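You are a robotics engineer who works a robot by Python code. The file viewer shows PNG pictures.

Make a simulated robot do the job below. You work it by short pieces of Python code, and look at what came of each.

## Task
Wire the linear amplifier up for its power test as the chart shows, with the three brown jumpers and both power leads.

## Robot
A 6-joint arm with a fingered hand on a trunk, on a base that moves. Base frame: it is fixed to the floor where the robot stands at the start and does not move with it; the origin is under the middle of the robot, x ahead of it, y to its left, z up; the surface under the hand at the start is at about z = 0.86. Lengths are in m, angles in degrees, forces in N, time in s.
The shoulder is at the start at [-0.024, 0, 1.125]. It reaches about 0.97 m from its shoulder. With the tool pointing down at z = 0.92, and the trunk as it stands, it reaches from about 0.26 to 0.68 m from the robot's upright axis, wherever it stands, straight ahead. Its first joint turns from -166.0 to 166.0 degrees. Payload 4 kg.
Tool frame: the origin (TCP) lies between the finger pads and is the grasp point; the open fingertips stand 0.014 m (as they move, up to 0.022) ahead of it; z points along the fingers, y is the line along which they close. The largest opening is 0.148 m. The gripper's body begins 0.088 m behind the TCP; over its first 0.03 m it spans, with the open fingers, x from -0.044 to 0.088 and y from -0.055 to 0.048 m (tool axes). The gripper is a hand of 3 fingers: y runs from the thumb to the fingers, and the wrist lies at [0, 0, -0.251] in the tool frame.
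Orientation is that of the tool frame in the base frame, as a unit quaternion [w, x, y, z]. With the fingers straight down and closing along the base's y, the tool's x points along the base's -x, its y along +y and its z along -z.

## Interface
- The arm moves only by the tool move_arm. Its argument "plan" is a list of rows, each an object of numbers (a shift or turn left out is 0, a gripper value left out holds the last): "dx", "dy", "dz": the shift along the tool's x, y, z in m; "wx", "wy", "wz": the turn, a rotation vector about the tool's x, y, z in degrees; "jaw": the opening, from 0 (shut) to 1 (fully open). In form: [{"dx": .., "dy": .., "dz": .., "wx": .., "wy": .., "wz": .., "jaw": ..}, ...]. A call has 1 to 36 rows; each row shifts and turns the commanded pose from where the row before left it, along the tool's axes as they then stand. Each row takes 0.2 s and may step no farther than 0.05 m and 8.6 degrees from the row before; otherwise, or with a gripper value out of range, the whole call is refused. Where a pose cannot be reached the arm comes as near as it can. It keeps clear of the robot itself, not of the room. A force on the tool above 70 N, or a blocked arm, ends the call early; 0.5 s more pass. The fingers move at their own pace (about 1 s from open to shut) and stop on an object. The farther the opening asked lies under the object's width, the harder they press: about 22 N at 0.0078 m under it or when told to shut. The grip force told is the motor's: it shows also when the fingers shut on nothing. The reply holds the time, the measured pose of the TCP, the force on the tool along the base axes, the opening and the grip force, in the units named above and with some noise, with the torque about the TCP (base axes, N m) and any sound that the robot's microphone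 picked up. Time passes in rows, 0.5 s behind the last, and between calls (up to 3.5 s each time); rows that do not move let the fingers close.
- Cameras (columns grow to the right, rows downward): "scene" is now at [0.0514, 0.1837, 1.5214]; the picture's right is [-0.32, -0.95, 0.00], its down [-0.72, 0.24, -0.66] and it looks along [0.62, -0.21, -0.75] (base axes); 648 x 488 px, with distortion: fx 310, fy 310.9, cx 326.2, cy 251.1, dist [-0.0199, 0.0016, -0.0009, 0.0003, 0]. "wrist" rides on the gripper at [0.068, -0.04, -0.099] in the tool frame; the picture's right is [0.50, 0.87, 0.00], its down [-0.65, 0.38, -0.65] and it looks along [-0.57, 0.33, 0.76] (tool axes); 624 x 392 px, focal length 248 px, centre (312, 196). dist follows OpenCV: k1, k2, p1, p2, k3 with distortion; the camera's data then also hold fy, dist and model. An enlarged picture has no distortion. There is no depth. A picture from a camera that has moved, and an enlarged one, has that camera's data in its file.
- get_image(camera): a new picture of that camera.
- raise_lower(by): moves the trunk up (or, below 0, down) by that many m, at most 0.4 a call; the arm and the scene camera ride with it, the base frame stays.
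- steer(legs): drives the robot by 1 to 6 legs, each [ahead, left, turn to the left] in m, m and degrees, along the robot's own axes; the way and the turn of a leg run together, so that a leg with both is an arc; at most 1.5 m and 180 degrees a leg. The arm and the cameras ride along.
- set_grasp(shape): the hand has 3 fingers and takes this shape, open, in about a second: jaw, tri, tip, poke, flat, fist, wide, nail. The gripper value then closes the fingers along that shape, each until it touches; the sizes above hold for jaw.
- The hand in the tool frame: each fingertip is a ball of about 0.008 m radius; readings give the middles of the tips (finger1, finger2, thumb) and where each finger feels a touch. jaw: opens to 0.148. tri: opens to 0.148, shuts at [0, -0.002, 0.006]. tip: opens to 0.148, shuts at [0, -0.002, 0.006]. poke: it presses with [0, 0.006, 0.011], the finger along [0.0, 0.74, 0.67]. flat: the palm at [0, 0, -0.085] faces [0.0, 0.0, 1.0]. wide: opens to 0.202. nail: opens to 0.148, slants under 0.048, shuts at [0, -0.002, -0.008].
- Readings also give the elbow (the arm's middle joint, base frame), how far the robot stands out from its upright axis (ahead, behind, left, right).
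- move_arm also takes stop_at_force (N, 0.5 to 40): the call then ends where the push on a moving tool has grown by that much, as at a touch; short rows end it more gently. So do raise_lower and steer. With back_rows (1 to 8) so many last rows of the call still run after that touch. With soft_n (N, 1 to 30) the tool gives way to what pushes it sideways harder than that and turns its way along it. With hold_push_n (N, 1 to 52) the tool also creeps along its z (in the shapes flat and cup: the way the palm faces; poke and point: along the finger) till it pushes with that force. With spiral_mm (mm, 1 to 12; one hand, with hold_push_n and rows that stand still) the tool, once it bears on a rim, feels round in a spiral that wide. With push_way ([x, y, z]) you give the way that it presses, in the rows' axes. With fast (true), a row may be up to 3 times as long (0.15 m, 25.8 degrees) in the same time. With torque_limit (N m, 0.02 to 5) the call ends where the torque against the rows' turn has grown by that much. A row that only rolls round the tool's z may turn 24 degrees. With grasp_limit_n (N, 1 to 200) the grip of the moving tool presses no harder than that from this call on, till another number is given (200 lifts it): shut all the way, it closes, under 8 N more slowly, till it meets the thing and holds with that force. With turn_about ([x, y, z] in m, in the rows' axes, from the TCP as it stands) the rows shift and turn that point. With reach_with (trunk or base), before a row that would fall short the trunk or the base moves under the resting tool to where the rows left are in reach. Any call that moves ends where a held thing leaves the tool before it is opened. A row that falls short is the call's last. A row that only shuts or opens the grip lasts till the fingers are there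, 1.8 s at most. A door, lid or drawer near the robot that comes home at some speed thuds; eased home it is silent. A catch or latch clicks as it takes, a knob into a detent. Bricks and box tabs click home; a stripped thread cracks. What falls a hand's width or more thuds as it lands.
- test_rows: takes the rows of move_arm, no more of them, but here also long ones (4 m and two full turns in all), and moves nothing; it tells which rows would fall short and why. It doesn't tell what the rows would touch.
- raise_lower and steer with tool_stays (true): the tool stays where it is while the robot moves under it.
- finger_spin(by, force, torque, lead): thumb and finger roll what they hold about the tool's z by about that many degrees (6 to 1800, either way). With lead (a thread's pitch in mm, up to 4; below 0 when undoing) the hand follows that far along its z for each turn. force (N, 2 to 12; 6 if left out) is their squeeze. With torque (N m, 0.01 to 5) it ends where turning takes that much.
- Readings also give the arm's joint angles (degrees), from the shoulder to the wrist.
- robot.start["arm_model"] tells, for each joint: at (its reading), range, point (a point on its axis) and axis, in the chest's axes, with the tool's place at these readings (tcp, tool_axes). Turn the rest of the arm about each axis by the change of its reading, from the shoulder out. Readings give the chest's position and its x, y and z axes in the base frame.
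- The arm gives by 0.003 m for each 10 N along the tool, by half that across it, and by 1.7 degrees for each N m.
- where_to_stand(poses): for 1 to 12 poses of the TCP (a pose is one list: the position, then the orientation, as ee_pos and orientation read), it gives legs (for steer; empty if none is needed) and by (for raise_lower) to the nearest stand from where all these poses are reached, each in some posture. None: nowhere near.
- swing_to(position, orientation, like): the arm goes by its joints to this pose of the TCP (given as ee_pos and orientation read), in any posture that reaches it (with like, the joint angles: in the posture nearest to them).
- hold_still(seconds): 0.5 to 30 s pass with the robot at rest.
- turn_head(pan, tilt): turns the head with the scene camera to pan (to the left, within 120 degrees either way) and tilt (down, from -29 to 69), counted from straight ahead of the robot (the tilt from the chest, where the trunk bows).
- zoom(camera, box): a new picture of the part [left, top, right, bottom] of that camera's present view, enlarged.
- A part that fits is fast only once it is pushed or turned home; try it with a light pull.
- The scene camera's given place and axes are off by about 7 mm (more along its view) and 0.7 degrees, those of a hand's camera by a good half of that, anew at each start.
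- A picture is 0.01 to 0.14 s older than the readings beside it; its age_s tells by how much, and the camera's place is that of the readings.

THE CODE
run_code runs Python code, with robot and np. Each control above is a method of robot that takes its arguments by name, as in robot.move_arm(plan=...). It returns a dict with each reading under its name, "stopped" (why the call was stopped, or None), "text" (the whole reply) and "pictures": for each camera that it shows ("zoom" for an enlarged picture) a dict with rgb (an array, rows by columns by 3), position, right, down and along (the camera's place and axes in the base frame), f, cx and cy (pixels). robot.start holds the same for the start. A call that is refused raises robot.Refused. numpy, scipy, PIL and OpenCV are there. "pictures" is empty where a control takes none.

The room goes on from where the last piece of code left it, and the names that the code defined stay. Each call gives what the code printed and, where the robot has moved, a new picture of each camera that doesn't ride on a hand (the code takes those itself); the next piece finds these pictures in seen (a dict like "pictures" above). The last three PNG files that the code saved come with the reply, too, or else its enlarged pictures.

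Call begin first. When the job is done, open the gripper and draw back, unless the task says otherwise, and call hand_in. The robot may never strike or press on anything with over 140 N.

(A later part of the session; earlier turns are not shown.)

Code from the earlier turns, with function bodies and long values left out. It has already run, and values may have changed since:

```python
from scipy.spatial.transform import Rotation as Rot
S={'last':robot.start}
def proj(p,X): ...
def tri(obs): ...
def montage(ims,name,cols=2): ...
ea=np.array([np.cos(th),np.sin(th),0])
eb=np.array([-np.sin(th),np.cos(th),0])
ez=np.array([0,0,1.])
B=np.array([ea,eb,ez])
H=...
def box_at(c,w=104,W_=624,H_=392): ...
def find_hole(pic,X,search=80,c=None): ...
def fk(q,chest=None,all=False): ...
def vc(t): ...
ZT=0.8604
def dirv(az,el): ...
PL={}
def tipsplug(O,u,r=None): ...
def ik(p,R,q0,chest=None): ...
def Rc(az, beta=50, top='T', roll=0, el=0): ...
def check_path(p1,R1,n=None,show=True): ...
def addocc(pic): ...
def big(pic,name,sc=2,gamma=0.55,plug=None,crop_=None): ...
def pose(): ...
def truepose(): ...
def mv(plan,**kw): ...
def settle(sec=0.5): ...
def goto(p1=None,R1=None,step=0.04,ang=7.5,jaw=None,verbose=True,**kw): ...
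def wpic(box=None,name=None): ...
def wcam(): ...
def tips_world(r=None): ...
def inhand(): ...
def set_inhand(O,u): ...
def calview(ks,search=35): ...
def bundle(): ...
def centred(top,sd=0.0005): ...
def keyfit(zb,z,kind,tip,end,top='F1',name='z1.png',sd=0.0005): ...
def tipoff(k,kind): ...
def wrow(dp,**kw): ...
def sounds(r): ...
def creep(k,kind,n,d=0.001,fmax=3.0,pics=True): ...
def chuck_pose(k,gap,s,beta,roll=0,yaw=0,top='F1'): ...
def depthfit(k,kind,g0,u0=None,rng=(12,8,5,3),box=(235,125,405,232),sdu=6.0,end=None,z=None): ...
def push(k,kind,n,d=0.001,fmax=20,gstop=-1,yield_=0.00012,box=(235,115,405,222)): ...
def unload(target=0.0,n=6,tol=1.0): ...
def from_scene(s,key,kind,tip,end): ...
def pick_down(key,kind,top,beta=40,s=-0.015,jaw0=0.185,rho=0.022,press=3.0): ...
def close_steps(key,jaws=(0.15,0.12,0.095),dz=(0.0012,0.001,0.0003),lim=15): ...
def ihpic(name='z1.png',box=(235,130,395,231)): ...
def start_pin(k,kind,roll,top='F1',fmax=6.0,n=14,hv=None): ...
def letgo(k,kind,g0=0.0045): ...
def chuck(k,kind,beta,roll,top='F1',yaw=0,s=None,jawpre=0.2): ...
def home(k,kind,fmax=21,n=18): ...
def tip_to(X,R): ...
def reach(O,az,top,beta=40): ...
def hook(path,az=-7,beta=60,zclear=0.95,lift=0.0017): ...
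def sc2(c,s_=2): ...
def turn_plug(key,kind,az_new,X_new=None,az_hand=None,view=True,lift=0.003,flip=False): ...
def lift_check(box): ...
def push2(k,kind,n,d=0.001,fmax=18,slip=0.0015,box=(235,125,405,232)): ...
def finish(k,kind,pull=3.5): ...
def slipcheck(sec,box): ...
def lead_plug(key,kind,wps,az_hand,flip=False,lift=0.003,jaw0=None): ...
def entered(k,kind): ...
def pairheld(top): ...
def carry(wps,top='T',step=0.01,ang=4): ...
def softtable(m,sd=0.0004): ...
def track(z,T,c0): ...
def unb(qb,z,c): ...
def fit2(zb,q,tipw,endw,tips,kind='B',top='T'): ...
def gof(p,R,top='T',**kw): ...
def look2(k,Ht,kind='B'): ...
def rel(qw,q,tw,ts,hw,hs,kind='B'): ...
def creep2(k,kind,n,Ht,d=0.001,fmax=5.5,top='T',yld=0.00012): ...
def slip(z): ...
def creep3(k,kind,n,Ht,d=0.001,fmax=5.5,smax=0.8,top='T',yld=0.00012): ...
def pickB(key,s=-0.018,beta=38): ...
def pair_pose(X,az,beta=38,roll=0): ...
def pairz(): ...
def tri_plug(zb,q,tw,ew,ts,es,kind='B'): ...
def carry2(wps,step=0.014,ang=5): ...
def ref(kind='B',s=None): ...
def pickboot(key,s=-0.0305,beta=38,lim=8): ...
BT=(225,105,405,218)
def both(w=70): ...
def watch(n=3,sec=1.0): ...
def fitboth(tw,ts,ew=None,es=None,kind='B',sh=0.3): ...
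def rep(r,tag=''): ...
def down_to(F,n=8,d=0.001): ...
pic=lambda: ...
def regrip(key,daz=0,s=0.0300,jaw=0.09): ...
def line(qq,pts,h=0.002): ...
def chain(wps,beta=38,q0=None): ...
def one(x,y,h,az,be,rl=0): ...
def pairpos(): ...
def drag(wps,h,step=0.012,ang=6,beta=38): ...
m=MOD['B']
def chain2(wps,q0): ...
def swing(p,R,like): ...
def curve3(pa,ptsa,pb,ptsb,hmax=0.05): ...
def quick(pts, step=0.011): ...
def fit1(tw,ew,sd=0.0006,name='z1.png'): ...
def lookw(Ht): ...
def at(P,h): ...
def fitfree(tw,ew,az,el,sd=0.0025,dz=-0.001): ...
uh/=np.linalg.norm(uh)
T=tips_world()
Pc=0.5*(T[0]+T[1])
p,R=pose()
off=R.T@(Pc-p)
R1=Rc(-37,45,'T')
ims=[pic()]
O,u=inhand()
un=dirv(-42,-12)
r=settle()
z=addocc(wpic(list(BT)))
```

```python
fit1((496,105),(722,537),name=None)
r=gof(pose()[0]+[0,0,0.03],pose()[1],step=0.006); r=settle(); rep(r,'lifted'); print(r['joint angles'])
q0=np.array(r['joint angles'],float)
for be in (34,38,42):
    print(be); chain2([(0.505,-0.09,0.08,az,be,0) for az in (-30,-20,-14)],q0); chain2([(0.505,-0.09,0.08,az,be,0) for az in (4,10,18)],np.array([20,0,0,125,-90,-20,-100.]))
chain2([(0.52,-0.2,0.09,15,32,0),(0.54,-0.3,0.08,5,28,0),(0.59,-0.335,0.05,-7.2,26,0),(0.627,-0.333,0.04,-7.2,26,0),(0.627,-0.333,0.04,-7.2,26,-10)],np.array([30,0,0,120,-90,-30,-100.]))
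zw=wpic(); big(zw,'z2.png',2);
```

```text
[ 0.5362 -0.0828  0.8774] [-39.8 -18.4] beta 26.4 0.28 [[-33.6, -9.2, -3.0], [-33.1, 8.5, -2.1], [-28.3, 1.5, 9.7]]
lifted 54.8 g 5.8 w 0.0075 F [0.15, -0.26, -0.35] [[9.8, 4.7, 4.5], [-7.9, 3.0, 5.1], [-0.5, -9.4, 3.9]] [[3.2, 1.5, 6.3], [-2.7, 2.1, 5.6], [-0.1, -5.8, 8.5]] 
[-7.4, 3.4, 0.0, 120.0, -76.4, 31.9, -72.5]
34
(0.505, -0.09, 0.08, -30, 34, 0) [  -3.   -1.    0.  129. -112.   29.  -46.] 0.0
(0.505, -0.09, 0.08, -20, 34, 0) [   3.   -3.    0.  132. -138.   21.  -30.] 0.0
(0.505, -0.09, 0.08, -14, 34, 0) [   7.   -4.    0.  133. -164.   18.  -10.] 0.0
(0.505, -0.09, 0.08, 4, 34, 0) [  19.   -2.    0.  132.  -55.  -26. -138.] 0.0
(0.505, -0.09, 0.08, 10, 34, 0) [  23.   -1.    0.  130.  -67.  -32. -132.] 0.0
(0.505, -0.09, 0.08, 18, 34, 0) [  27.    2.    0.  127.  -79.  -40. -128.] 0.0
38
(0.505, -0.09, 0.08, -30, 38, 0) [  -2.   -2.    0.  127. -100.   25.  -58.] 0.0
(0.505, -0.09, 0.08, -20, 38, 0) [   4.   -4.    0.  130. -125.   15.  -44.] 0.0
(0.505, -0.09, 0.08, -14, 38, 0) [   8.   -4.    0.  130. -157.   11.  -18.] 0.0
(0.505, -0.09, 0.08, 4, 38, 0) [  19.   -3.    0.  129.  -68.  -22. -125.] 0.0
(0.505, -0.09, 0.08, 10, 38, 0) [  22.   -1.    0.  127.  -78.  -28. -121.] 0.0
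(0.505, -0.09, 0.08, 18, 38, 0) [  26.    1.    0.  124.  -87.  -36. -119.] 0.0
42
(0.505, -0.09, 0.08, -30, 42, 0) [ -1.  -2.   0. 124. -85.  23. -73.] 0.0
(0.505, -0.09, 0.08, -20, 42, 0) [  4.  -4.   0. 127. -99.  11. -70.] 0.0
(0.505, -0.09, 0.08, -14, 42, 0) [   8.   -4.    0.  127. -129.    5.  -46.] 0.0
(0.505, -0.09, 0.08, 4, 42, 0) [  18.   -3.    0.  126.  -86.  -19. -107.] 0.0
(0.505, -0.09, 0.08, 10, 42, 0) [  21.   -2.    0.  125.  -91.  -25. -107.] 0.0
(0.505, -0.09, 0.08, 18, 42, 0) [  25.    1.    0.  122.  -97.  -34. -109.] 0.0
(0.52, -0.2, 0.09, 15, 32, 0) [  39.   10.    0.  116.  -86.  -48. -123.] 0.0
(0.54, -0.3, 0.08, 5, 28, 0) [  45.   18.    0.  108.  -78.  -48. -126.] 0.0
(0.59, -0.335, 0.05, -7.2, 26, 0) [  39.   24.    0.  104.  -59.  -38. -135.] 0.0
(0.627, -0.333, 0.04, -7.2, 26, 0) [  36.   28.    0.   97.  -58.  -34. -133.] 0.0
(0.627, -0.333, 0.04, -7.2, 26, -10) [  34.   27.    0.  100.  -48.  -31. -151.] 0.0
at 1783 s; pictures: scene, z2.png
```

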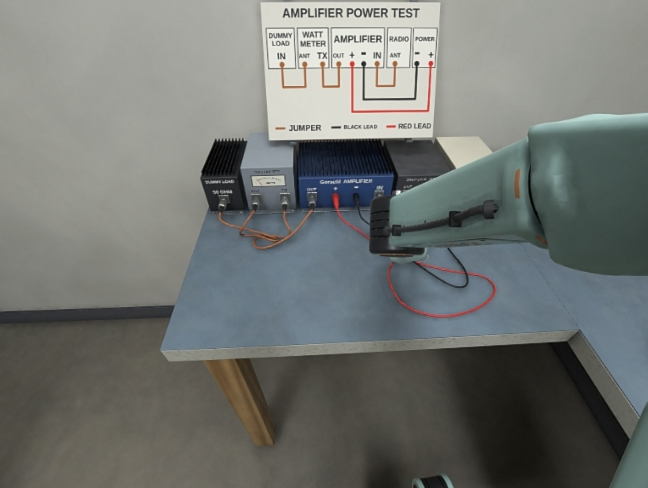

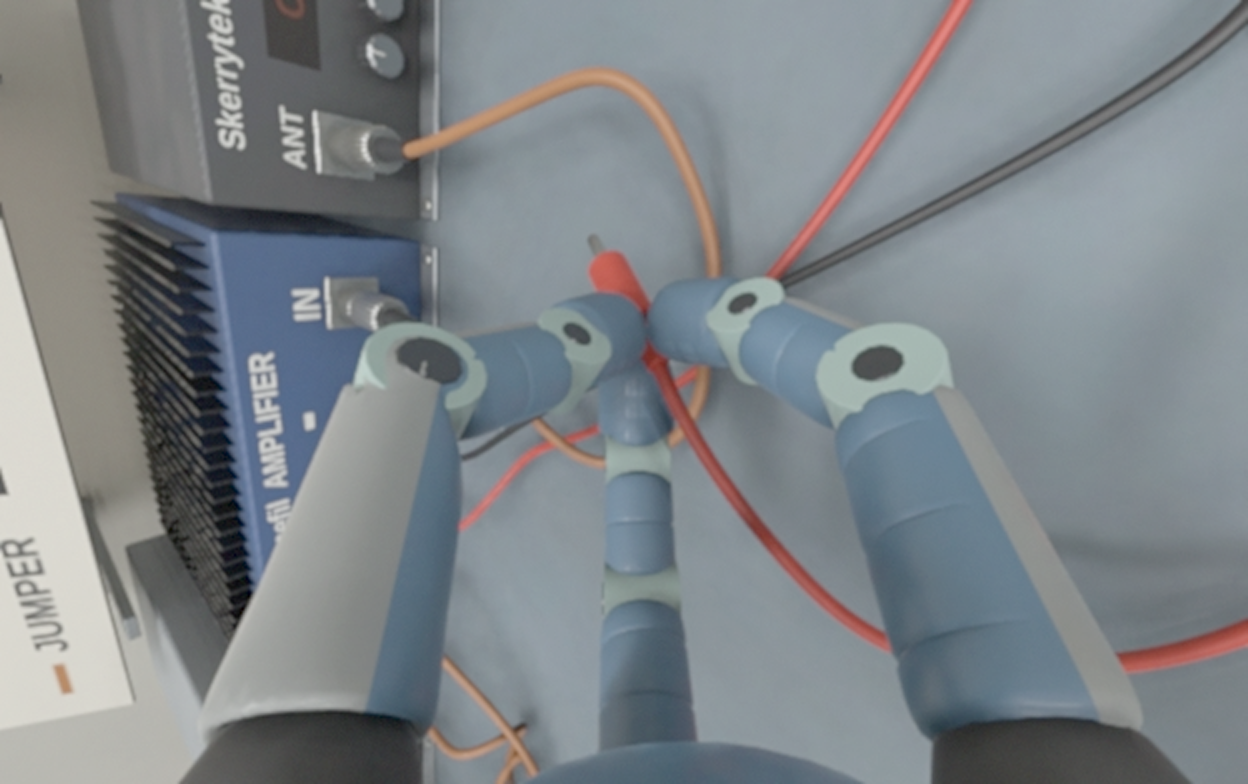

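```python
p,R=pair_pose([0.505,-0.09,ZT+0.07],-21,43); assert check_path(p,R); r=gof(p,R,step=0.008,ang=4); print(r['joint angles'])
p,R=pair_pose([0.505,-0.095,ZT+0.07],0,43); qq,e=ik(p,R,np.array([17,-3,0,126,-88,-15,-100.])); print(np.round(qq),e)
r=swing(p,R,qq); rep(r)
z=addocc(wpic(list(BT))); S['z']=z; S['zb']=big(z,'z1.png',2,plug=('B',)+inhand())
```

```text
path ok min [ -4.  -3. 123. -97.  12. -74.   0.] max [  4.   1. 126. -81.  26. -70.   0.] end [  4.  -3. 126. -97.  12. -70.   0.]
[4.1, -2.6, 0.0, 126.4, -96.4, 11.8, -70.8]
[  17.   -2.    0.  127.  -81.  -14. -108.] 3.678804792468396e-07
Traceback (most recent call last):
  File "code248", line 3, in <module>
    r=swing(p,R,qq); rep(r)
  File "code200", line 2, in swing
    qx=Rot.from_matrix(R).as_quat(); r=upd(robot.swing_to(position=[float(x) for x in p],orientation=[float(qx[3]),float(qx[0]),float(qx[1]),float(qx[2])],like=[float(x) for x in like]))
                                           ~~~~~~~~~~~~~~^^^^^^^^^^^^^^^^^^^^^^^^^^^^^^^^^^^^^^^^^^^^^^^^^^^^^^^^^^^^^^^^^^^^^^^^^^^^^^^^^^^^^^^^^^^^^^^^^^^^^^^^^^^^^^^^^^^^^^^^^^^^^^^^
Refused: it found no way there; nothing moved
at 1784 s; pictures: scene
```

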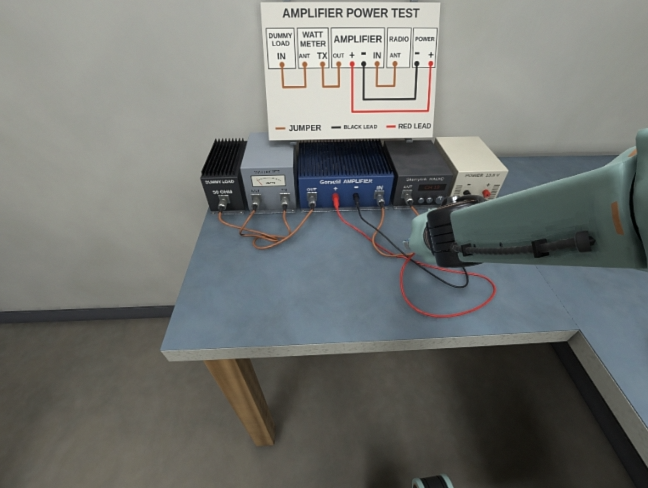

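```python
r=settle(); q0=np.array(r['joint angles'],float); print(q0, rep(r))
q1=qq.copy(); rows=[]; pa,Ra=fk(q0)
for t in np.linspace(0,1,11)[1:]:
    pb,Rb=fk(q0+t*(q1-q0)); d=Ra.T@(pb-pa); w=np.degrees(Rot.from_matrix(Ra.T@Rb).as_rotvec()); rows.append(dict(zip(('dx','dy','dz','wx','wy','wz'),[float(x) for x in list(d)+list(w)]))); pa,Ra=pb,Rb
print(np.round([list(x.values()) for x in rows],4)[[0,5,9]])
print(robot.test_rows(plan=rows)['text'])
```

```text
68.9 g 4.0 w 0.0074 F [0.25, 0.19, 0.04] [[9.8, 4.7, 4.5], [-9.8, 2.7, 5.1], [-0.5, -9.4, 3.9]] [[4.1, 2.3, 6.2], [-2.8, 2.4, 5.3], [0.0, -4.6, 7.7]] 
[  4.1  -2.5   0.  126.4 -96.3  11.9 -70.9] None
[[ 0.001   0.0032  0.0015 -1.006  -1.3624 -1.5478]
 [ 0.0002 -0.0005 -0.0001  0.1353 -1.5888 -1.4805]
 [ 0.001  -0.0034 -0.0014  1.0412 -1.3608 -1.5576]]
every row is in reach
fingertips at the last pose, as now bent (base frame): [[0.504, -0.104, 0.929], [0.505, -0.085, 0.93], [0.513, -0.094, 0.939]]
at 1785 s; pictures: scene
```

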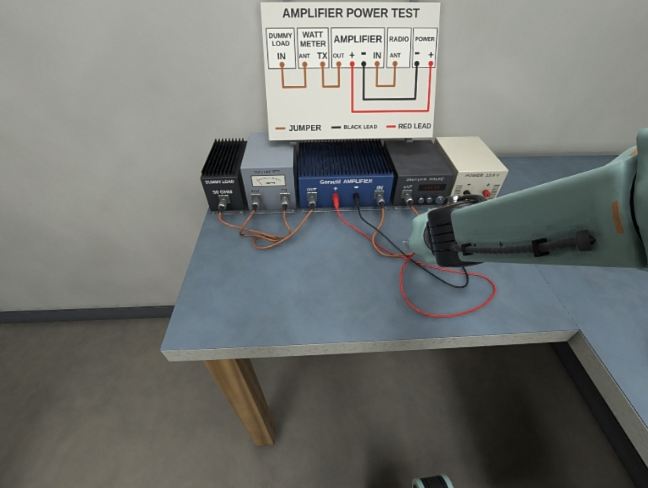

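```python
r=mv(rows); print(r['joint angles'],r['stopped']); r=settle(); rep(r); print(r['joint angles'])
z=addocc(wpic(list(BT))); S['z']=z; S['zb']=big(z,'z1.png',2,plug=('B',)+inhand())
```

```text
[16.7, -2.2, 0.0, 126.3, -81.8, -14.7, -107.4] None
 70.0 g 5.2 w 0.0074 F [0.49, 0.02, -0.11] [[9.8, 4.7, 4.5], [-9.8, 2.7, 5.1], [-0.5, -9.4, 3.9]] [[4.6, 2.6, 5.8], [-2.2, 1.8, 5.3], [0.5, -4.1, 6.2]] 
[16.7, -2.2, 0.0, 126.4, -81.7, -14.6, -107.4]
at 1788 s; pictures: scene, z1.png
```

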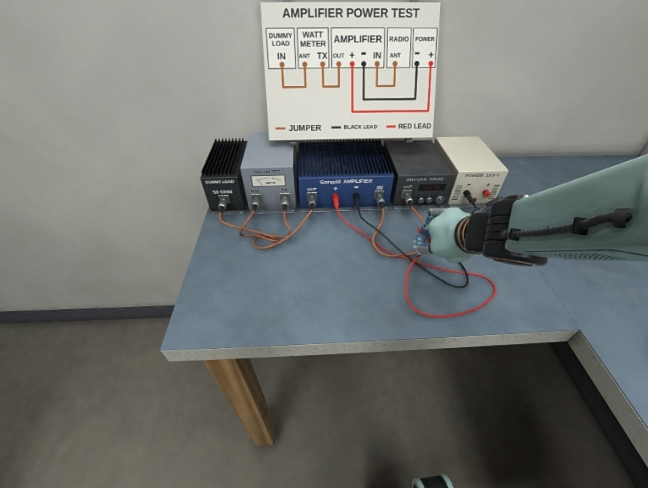

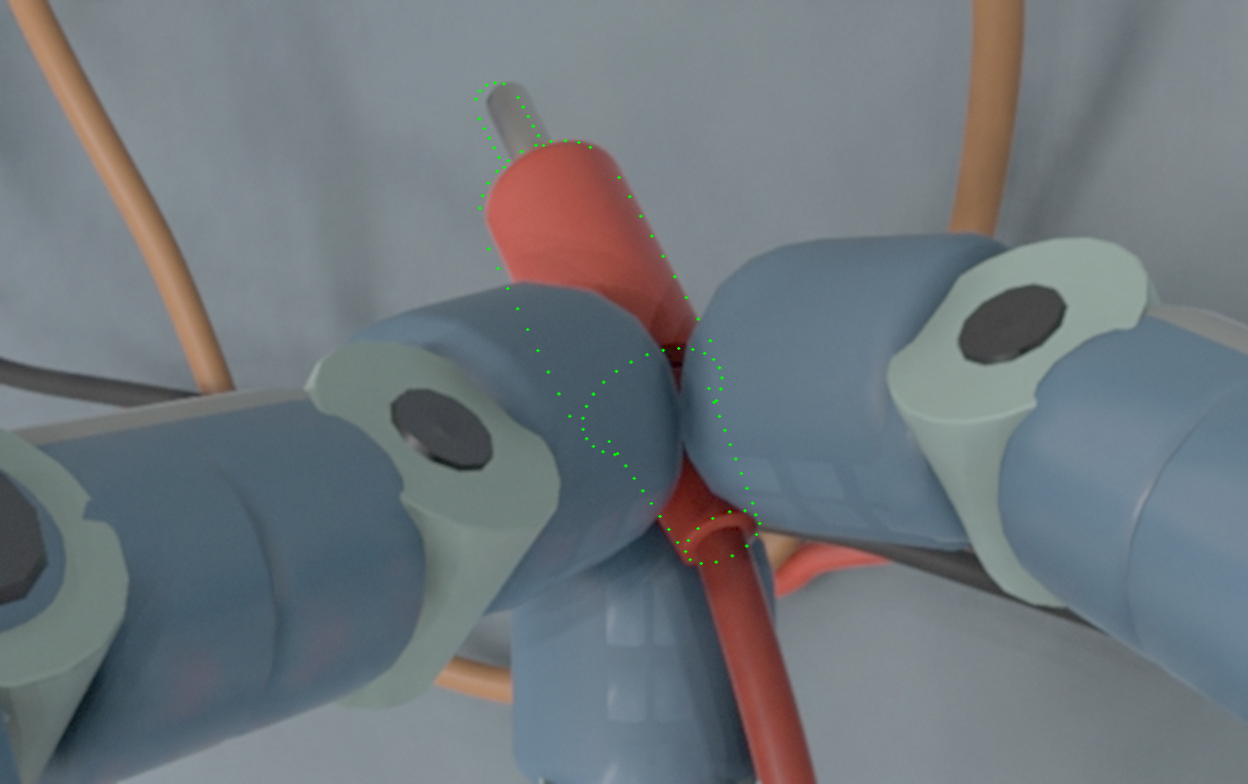

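```python
fit1((507,103),(718,538),name=None)
ok=carry2([((0.53,-0.16,ZT+0.075),-4,-14,0),((0.53,-0.235,ZT+0.08),-8,-10,0)],step=0.012,ang=4); rep(S['last'])
z=addocc(wpic(list(BT))); S['z']=z; S['zb']=big(z,'z1.png',2,plug=('B',)+inhand()); zw=wpic(); big(zw,'z2.png',2);
```

```text
[ 0.5377 -0.0964  0.9218] [ -3.7 -17.4] beta 25.5 0.37 [[-34.2, -10.1, -2.3], [-34.0, 9.5, -1.1], [-29.3, 0.8, 10.5]]
[36.9, 4.0, 0.0, 122.7, -75.3, -32.2, -118.9] 5.1 0.0074 [[0.0098, 0.0047, 0.0045], [-0.0093, 0.0022, 0.0051], [-0.0005, -0.0094, 0.0039]] [[0.0043, 0.002, 0.006], [-0.0029, 0.0011, 0.005], [-0.0006, -0.0039, 0.0075]] [0.27, -0.02, -0.29]
 84.0 g 5.1 w 0.0074 F [0.27, -0.02, -0.29] [[9.8, 4.7, 4.5], [-9.3, 2.2, 5.1], [-0.5, -9.4, 3.9]] [[4.3, 2.0, 6.0], [-2.9, 1.1, 5.0], [-0.6, -3.9, 7.5]]
at 1792 s; pictures: scene, z1.png, z2.png
```

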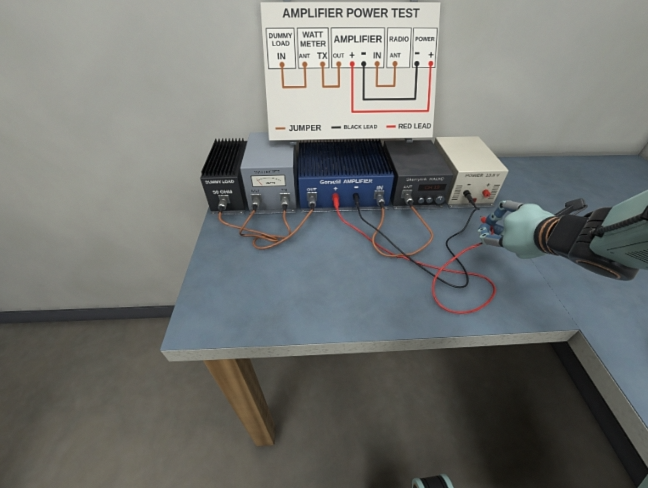

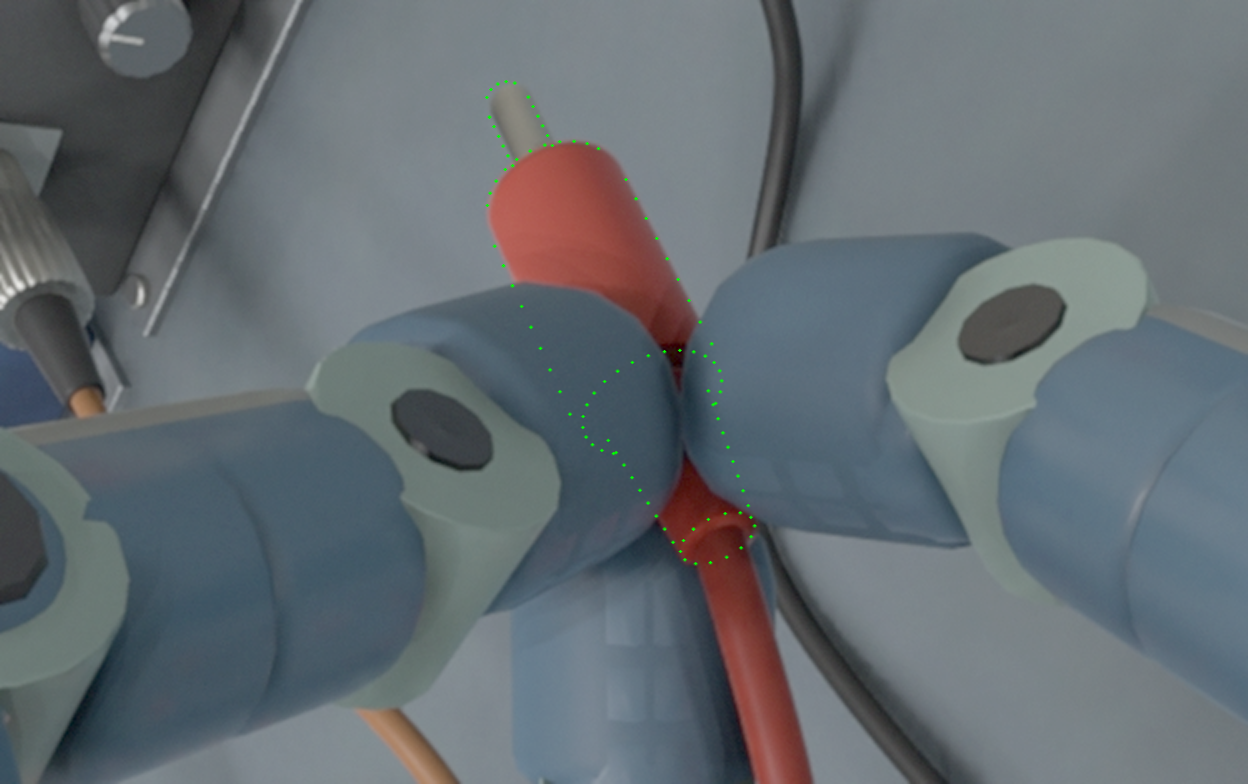

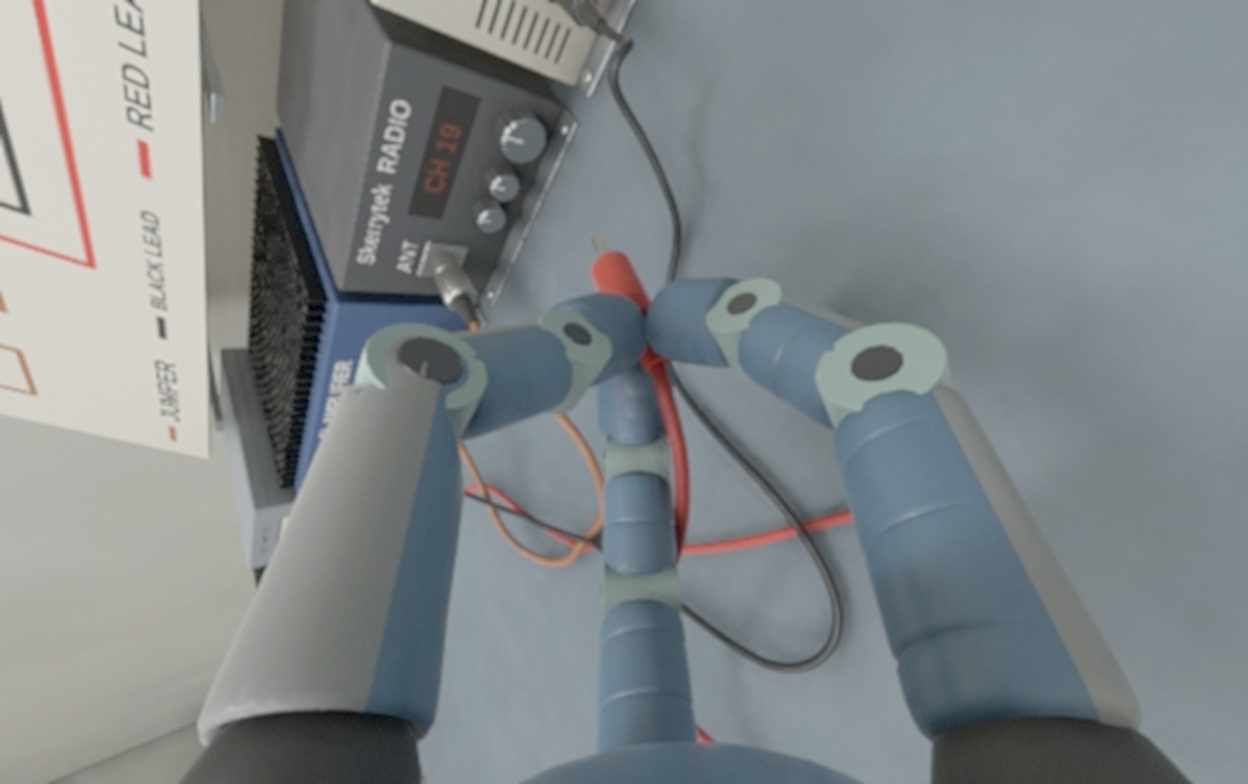

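```python
Ht=H['PP'].copy()
ok=carry2([((0.545,-0.31,ZT+0.075),-8,-6,0),(Ht-0.075*ea+0.02*ez,-7.2,0,0),(Ht-0.036*ea+0.002*ez,-7.2,0,0)],step=0.012,ang=4); rep(S['last'])
both(54); zw=wpic(); big(zw,'z2.png',2);
```

```text
[40.3, 25.9, 0.0, 103.4, -62.4, -42.1, -132.5] 5.5 0.0074 [[0.0098, 0.0047, 0.0045], [-0.0093, 0.0022, 0.0051], [-0.0005, -0.0094, 0.0039]] [[0.0044, 0.0018, 0.0061], [-0.0034, 0.001, 0.0056], [0.0, -0.0035, 0.0078]] [-0.25, -0.02, -0.51]
 42.6 g 5.5 w 0.0074 F [-0.25, -0.02, -0.51] [[9.8, 4.7, 4.5], [-9.3, 2.2, 5.1], [-0.5, -9.4, 3.9]] [[4.4, 1.8, 6.1], [-3.4, 1.0, 5.6], [0.0, -3.5, 7.8]]
at 1796 s; pictures: scene, z1.png, z3.png, z2.png
```

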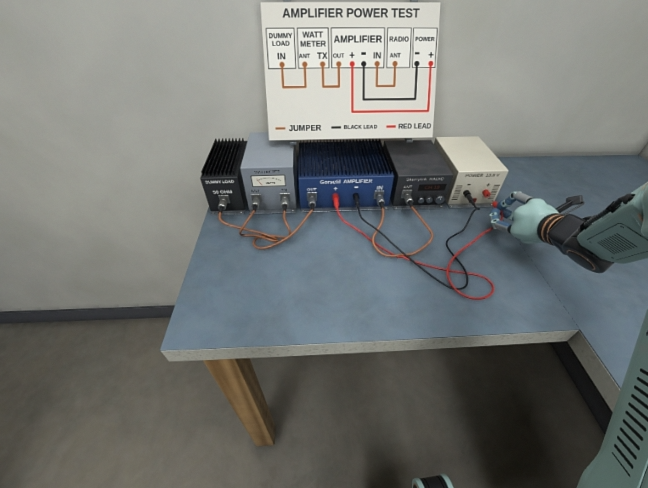

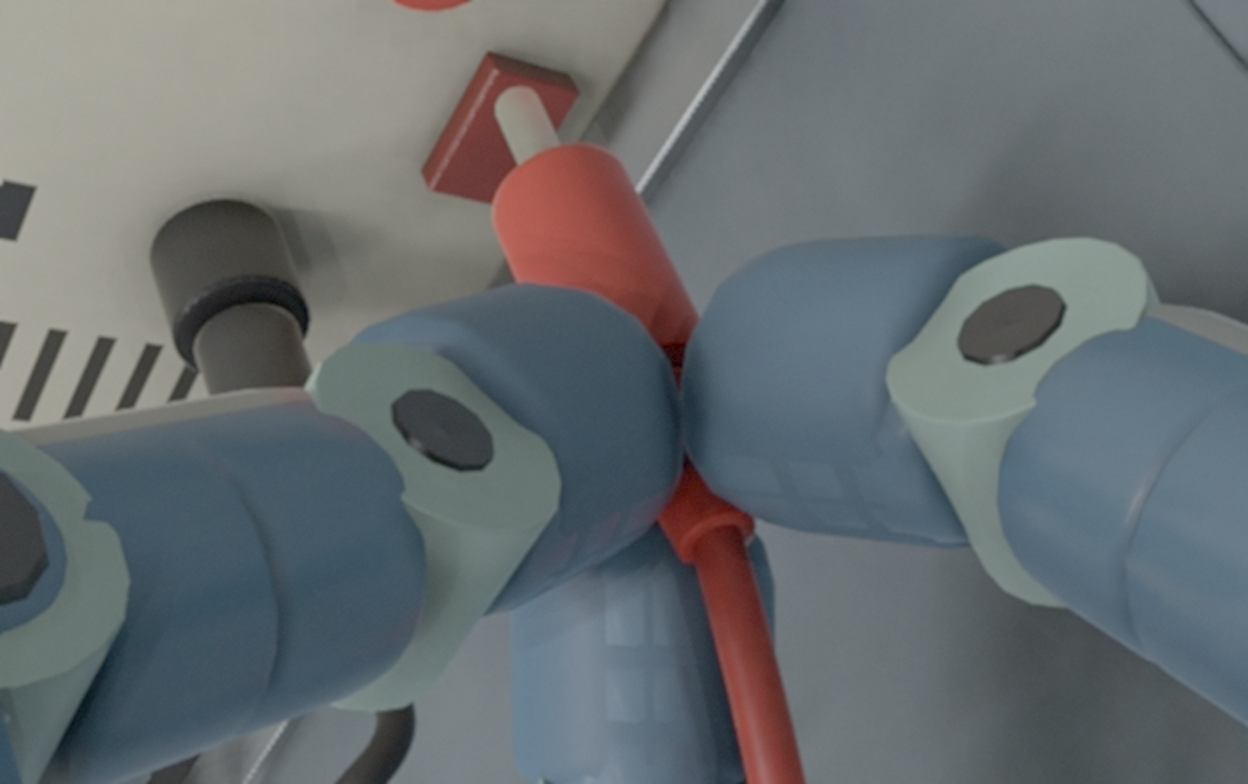

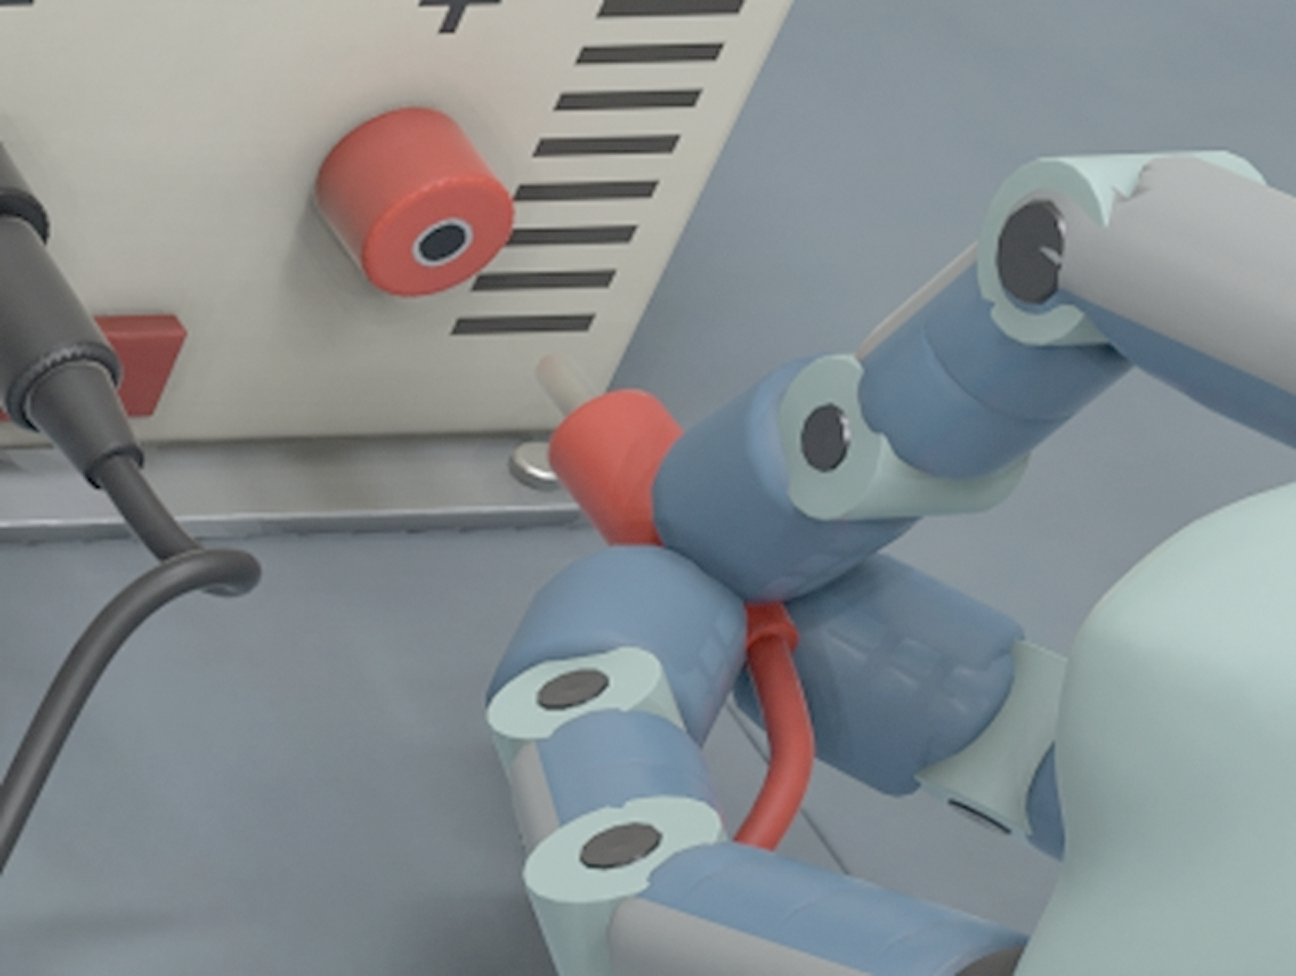

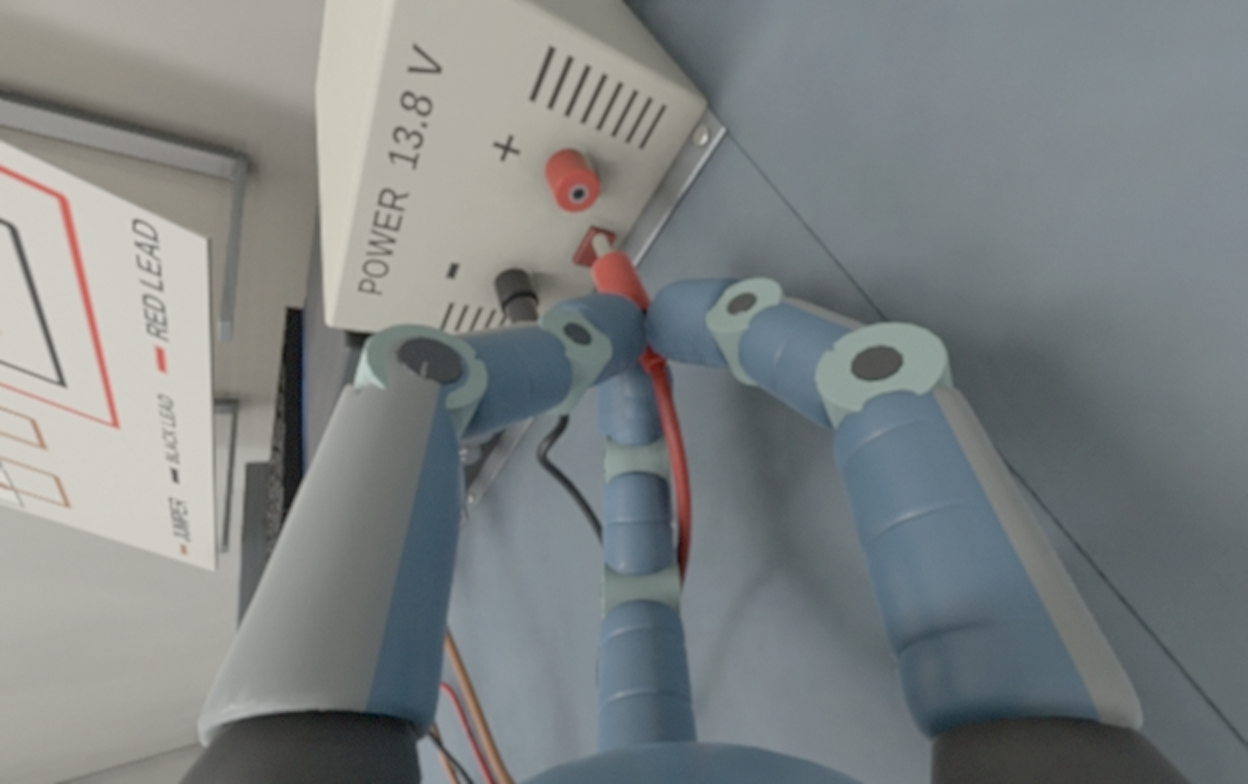

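```python
zh=addocc(wpic(box_at(proj(wcam(),Ht),70))); c,sc_,rad,el=find_hole(zh,Ht,search=60); print(c,sc_)
fitboth((517,107),(553,372),ew=(716,536),es=(772,633),sh=1.0)
qq_=big(zw,None,2); Xh,e=tri([(qq_,578,193),(S['q'],442,241)]); print(np.round(B@(Xh-H['PP'])*1000,1),np.round(np.array(e)*1000,2))
Xh2,e=tri([(zh,c[0],c[1]),(S['q'],442,241)]); print(np.round(B@(Xh2-H['PP'])*1000,1),np.round(np.array(e)*1000,2))
Ht=Xh2 if np.linalg.norm(Xh2-Xh)<0.002 else Xh
ok=carry2([(Ht-0.030*ea,-7.2,0,8),(Ht-(m['pin']+0.0045)*ea,-7.2,0,8)],step=0.004,ang=3)
qw,q=look2('PP',Ht)
```

```text
[323.2736 195.9295] 94.12084316863559
in hand [  2.4 -12.1  34.1] [ 0.057 -0.397  0.916] beta 23.4 azel [-6.9 -2.1] e 0.53 shift [4.  0.6] [[-33.3, -9.2, -4.0], [-32.9, 9.9, -1.3], [-28.9, 1.0, 9.5]]
[-0.3 -0.7  0.4] [0.11 0.11]
[-0.6 -0.6  0.3] [0.16 0.16]
[40.5, 29.6, 0.0, 99.1, -63.3, -46.0, -124.9] 4.8 0.0074 [[0.0098, 0.0047, 0.0045], [-0.0093, 0.0022, 0.0051], [-0.0005, -0.0094, 0.0039]] [[0.0031, 0.0017, 0.0064], [-0.0034, 0.0012, 0.0044], [0.0, -0.0035, 0.0076]] [-0.22, -0.15, -0.53]
tip-hole [-4.5 -0.2  0.1]
at 1799 s; pictures: scene, m1.png, z1.png, z2.png
```

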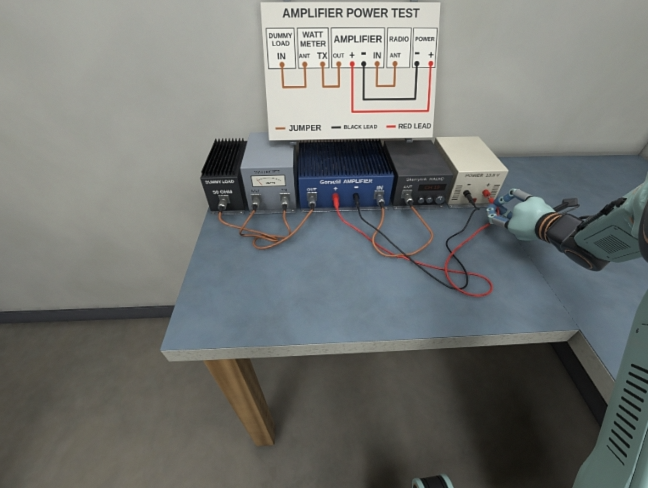

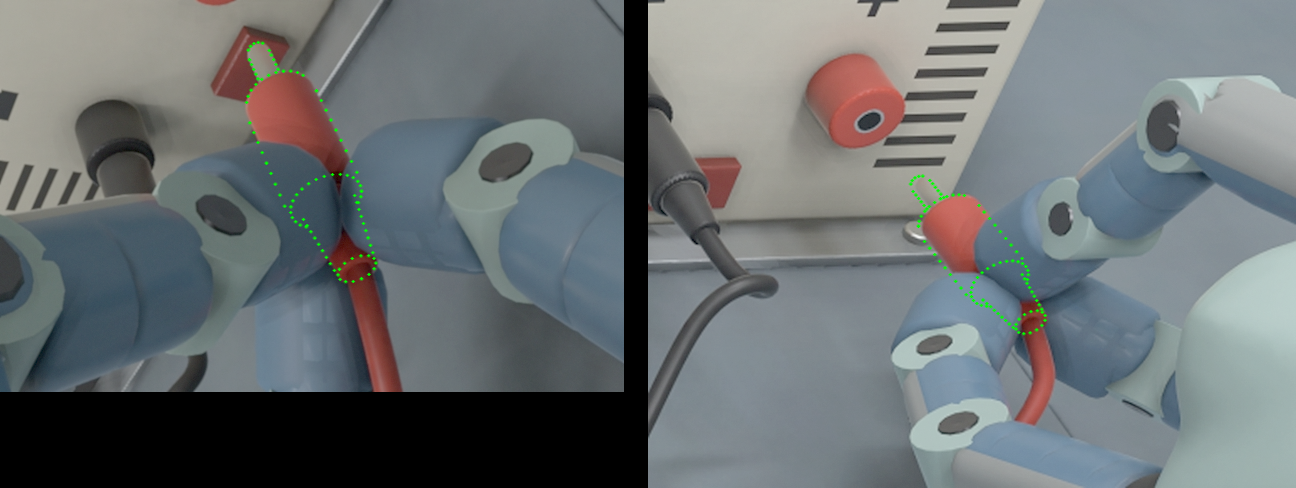

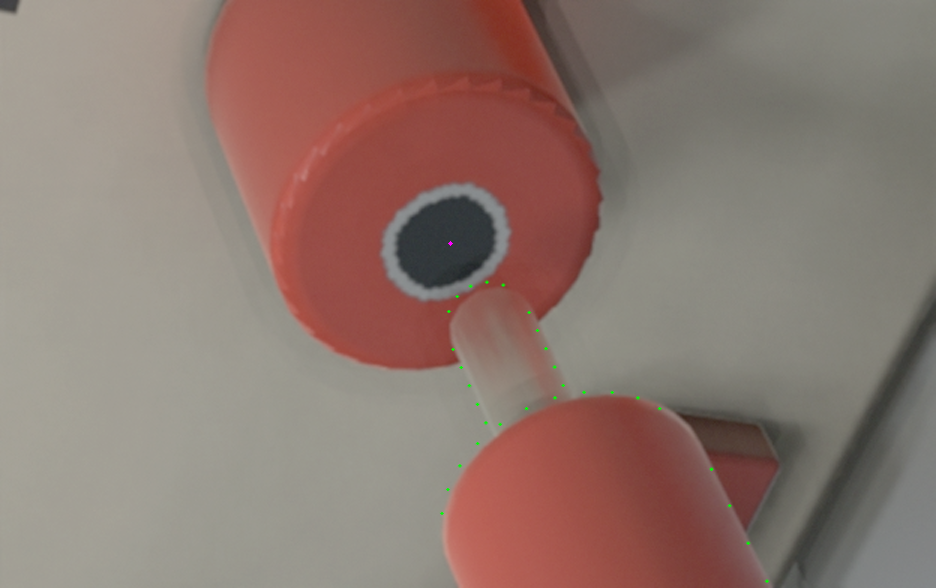

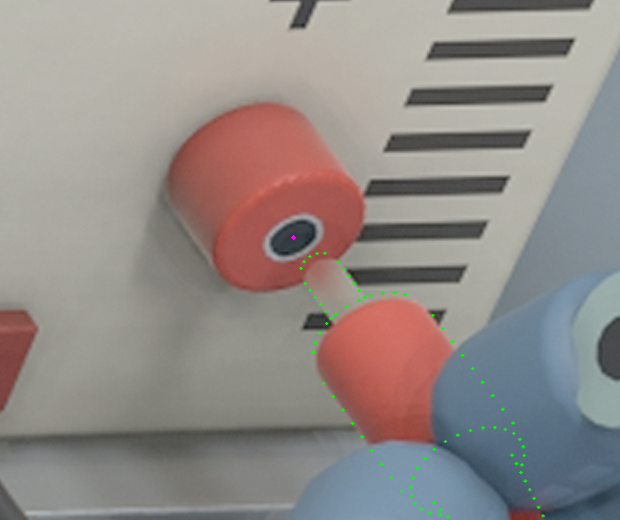

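```python
d=rel(qw,q,(492,326),(323,275),(446,241),(293,237))
r=mv([wrow(-d[1]*eb-d[2]*ez+(-0.001-d[0])*ea*0.5),wrow((-0.001-d[0])*ea*0.5),{}]); O,u=inhand(); Ht=O+(m['pin']+0.001)*u
ref(s=0.0375); creep3('PP','B',10,Ht,fmax=4.8,smax=1.8); qw,q=look2('PP',Ht)
```

```text
tip-hole (seen) [-5.15 -0.41 -0.1 ] miss [0.17 0.17 0.11 0.11]
tip [ 0. -0.  0.] F [ 0.1  0.2 -0.1] g 4.7 [1, 1, 1] slip [0. 0.] 0.97 [] 
tip [ 1. -0.  0.] F [ 0.3 -0.  -0.2] g 5.0 [1, 1, 1] slip [-0.1 -0.1] 0.95 [] 
tip [ 2. -0.  0.] F [ 0.4  0.2 -0.1] g 4.7 [1, 1, 1] slip [0. 0.] 0.97 [] 
tip [ 3. -0.  0.] F [-0.4  0.   0.1] g 5.2 [1, 1, 1] slip [0. 0.] 0.97 [] 
tip [ 4. -0.  0.] F [-1.6  0.2 -0.1] g 5.2 [1, 1, 1] slip [0.1 0.1] 0.97 [] 
tip [ 5. -0.  0.] F [-1.7  0.   0. ] g 5.1 [1, 1, 1] slip [0.1 0.1] 0.97 [] 
tip [ 4.7 -0.3  1.4] F [-2.8 -0.2 -0.1] g 4.7 [1, 1, 1] slip [0.1 0.1] 0.96 [] 
tip [ 4.8 -0.9  0.4] F [-3.6 -0.1 -0. ] g 4.4 [1, 1, 1] slip [0.2 0.2] 0.95 [] 
tip [ 7.1 -0.   0.6] F [-2.9  0.2 -0.1] g 4.9 [1, 1, 1] slip [0.1 0.2] 0.95 [] 
tip [ 7.7 -0.6  0.4] F [-3.8 -0.  -0.1] g 5.2 [1, 1, 1] slip [0.1 0.2] 0.94 [] 
tip-hole [ 7.7 -0.6  0.4]
at 1809 s; pictures: scene, m1.png, z1.png, z2.png
```

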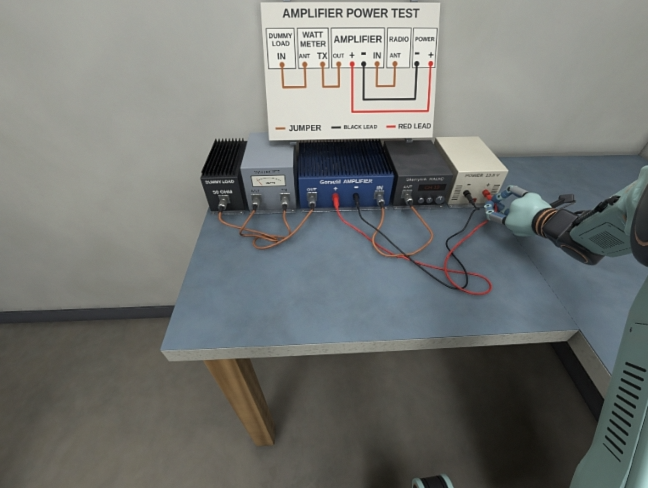

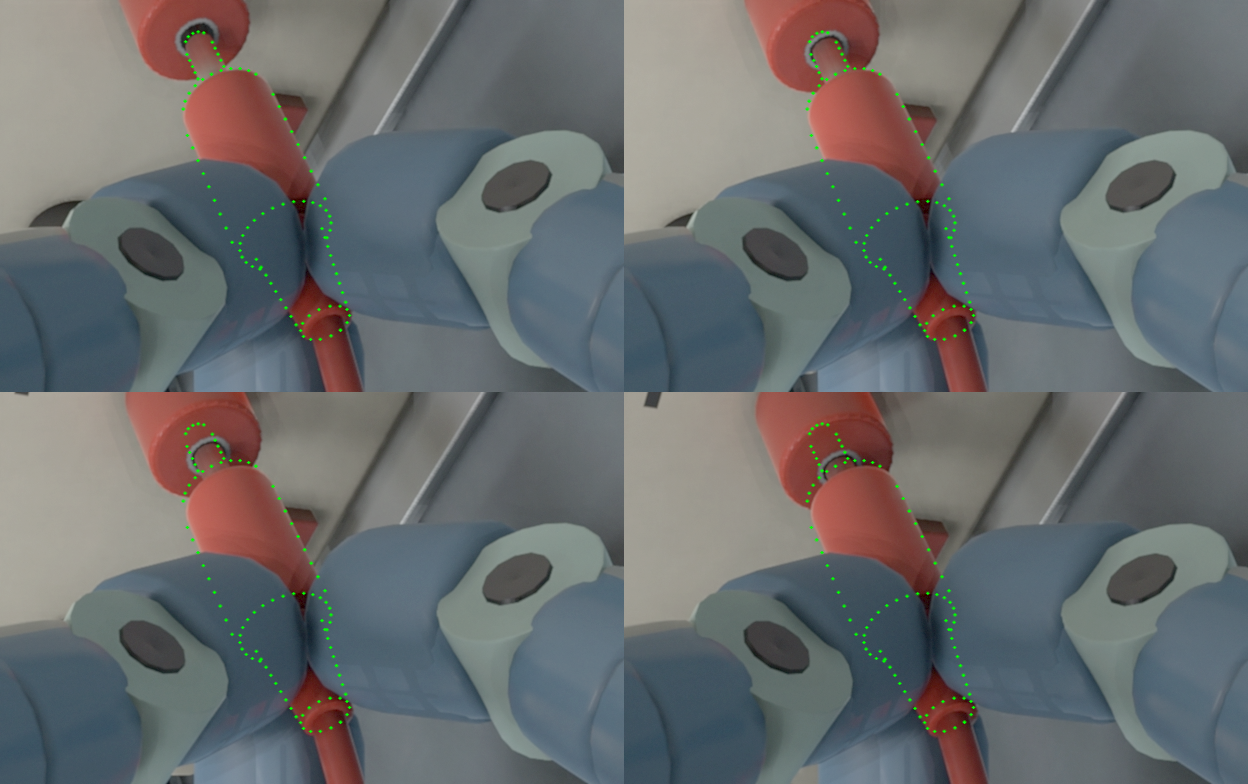

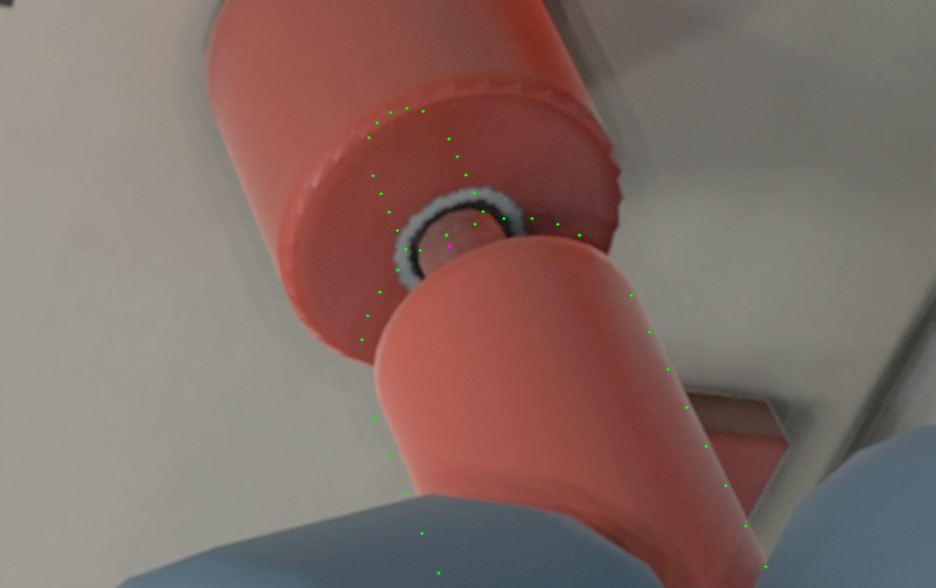

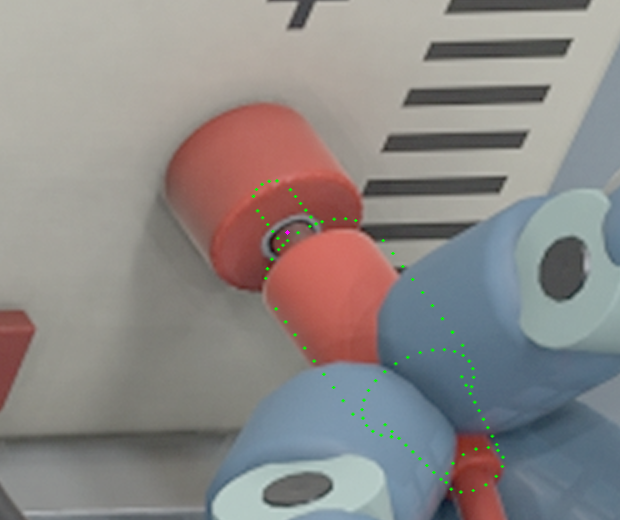

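```python
r=mv([{'jaw':0.0},{},{}],grasp_limit_n=8); rep(r)
ok=creep3('PP','B',15,Ht,fmax=16,smax=2.6); print(ok); qw,q=look2('PP',Ht)
```

```text
41.2 g 8.3 w 0.0074 F [-3.41, 0.58, 0.11] [[9.8, 4.7, 4.5], [-7.2, 1.6, 5.1], [-0.1, -7.8, 4.3]] [[3.7, 1.8, 4.8], [-3.3, 1.7, 5.2], [1.2, -6.2, 10.3]] 
tip [ 8.  -0.6  0.5] F [-3.9  0.   0.7] g 7.8 [1, 1, 1] slip [0.3 0.6] 0.94 [] 
tip [7.9 0.6 0.5] F [-5.6 -0.2  0.6] g 7.8 [1, 1, 1] slip [0.3 0.7] 0.94 [] 
tip [8.8 0.8 1.1] F [-6.4  0.2  0.8] g 8.5 [1, 1, 1] slip [0.4 0.7] 0.94 [] 
tip [9.1 0.8 0.4] F [-8.3 -0.2  1.4] g 7.8 [1, 1, 1] slip [0.7 0.9] 0.92 [] 
tip [9.5 0.3 0.9] F [-9.1 -0.5  1. ] g 7.5 [1, 1, 1] slip [0.7 1. ] 0.9 [] 
tip [10.5  1.5  1. ] F [-9.3 -0.1  1. ] g 8.1 [1, 1, 1] slip [0.8 1.1] 0.79 [] 
tip [12.4  1.4  1. ] F [-8.1 -0.7  0.5] g 8.2 [1, 1, 1] slip [0.7 1.1] 0.88 [] 
tip [13.6  0.9  1.7] F [-8.2 -0.1  0.9] g 8.0 [1, 1, 1] slip [0.8 1.1] 0.89 ['heard: snap'] 
True
tip-hole [13.6  0.9  1.7]
at 1816 s; pictures: scene, m1.png, z1.png, z2.png
```

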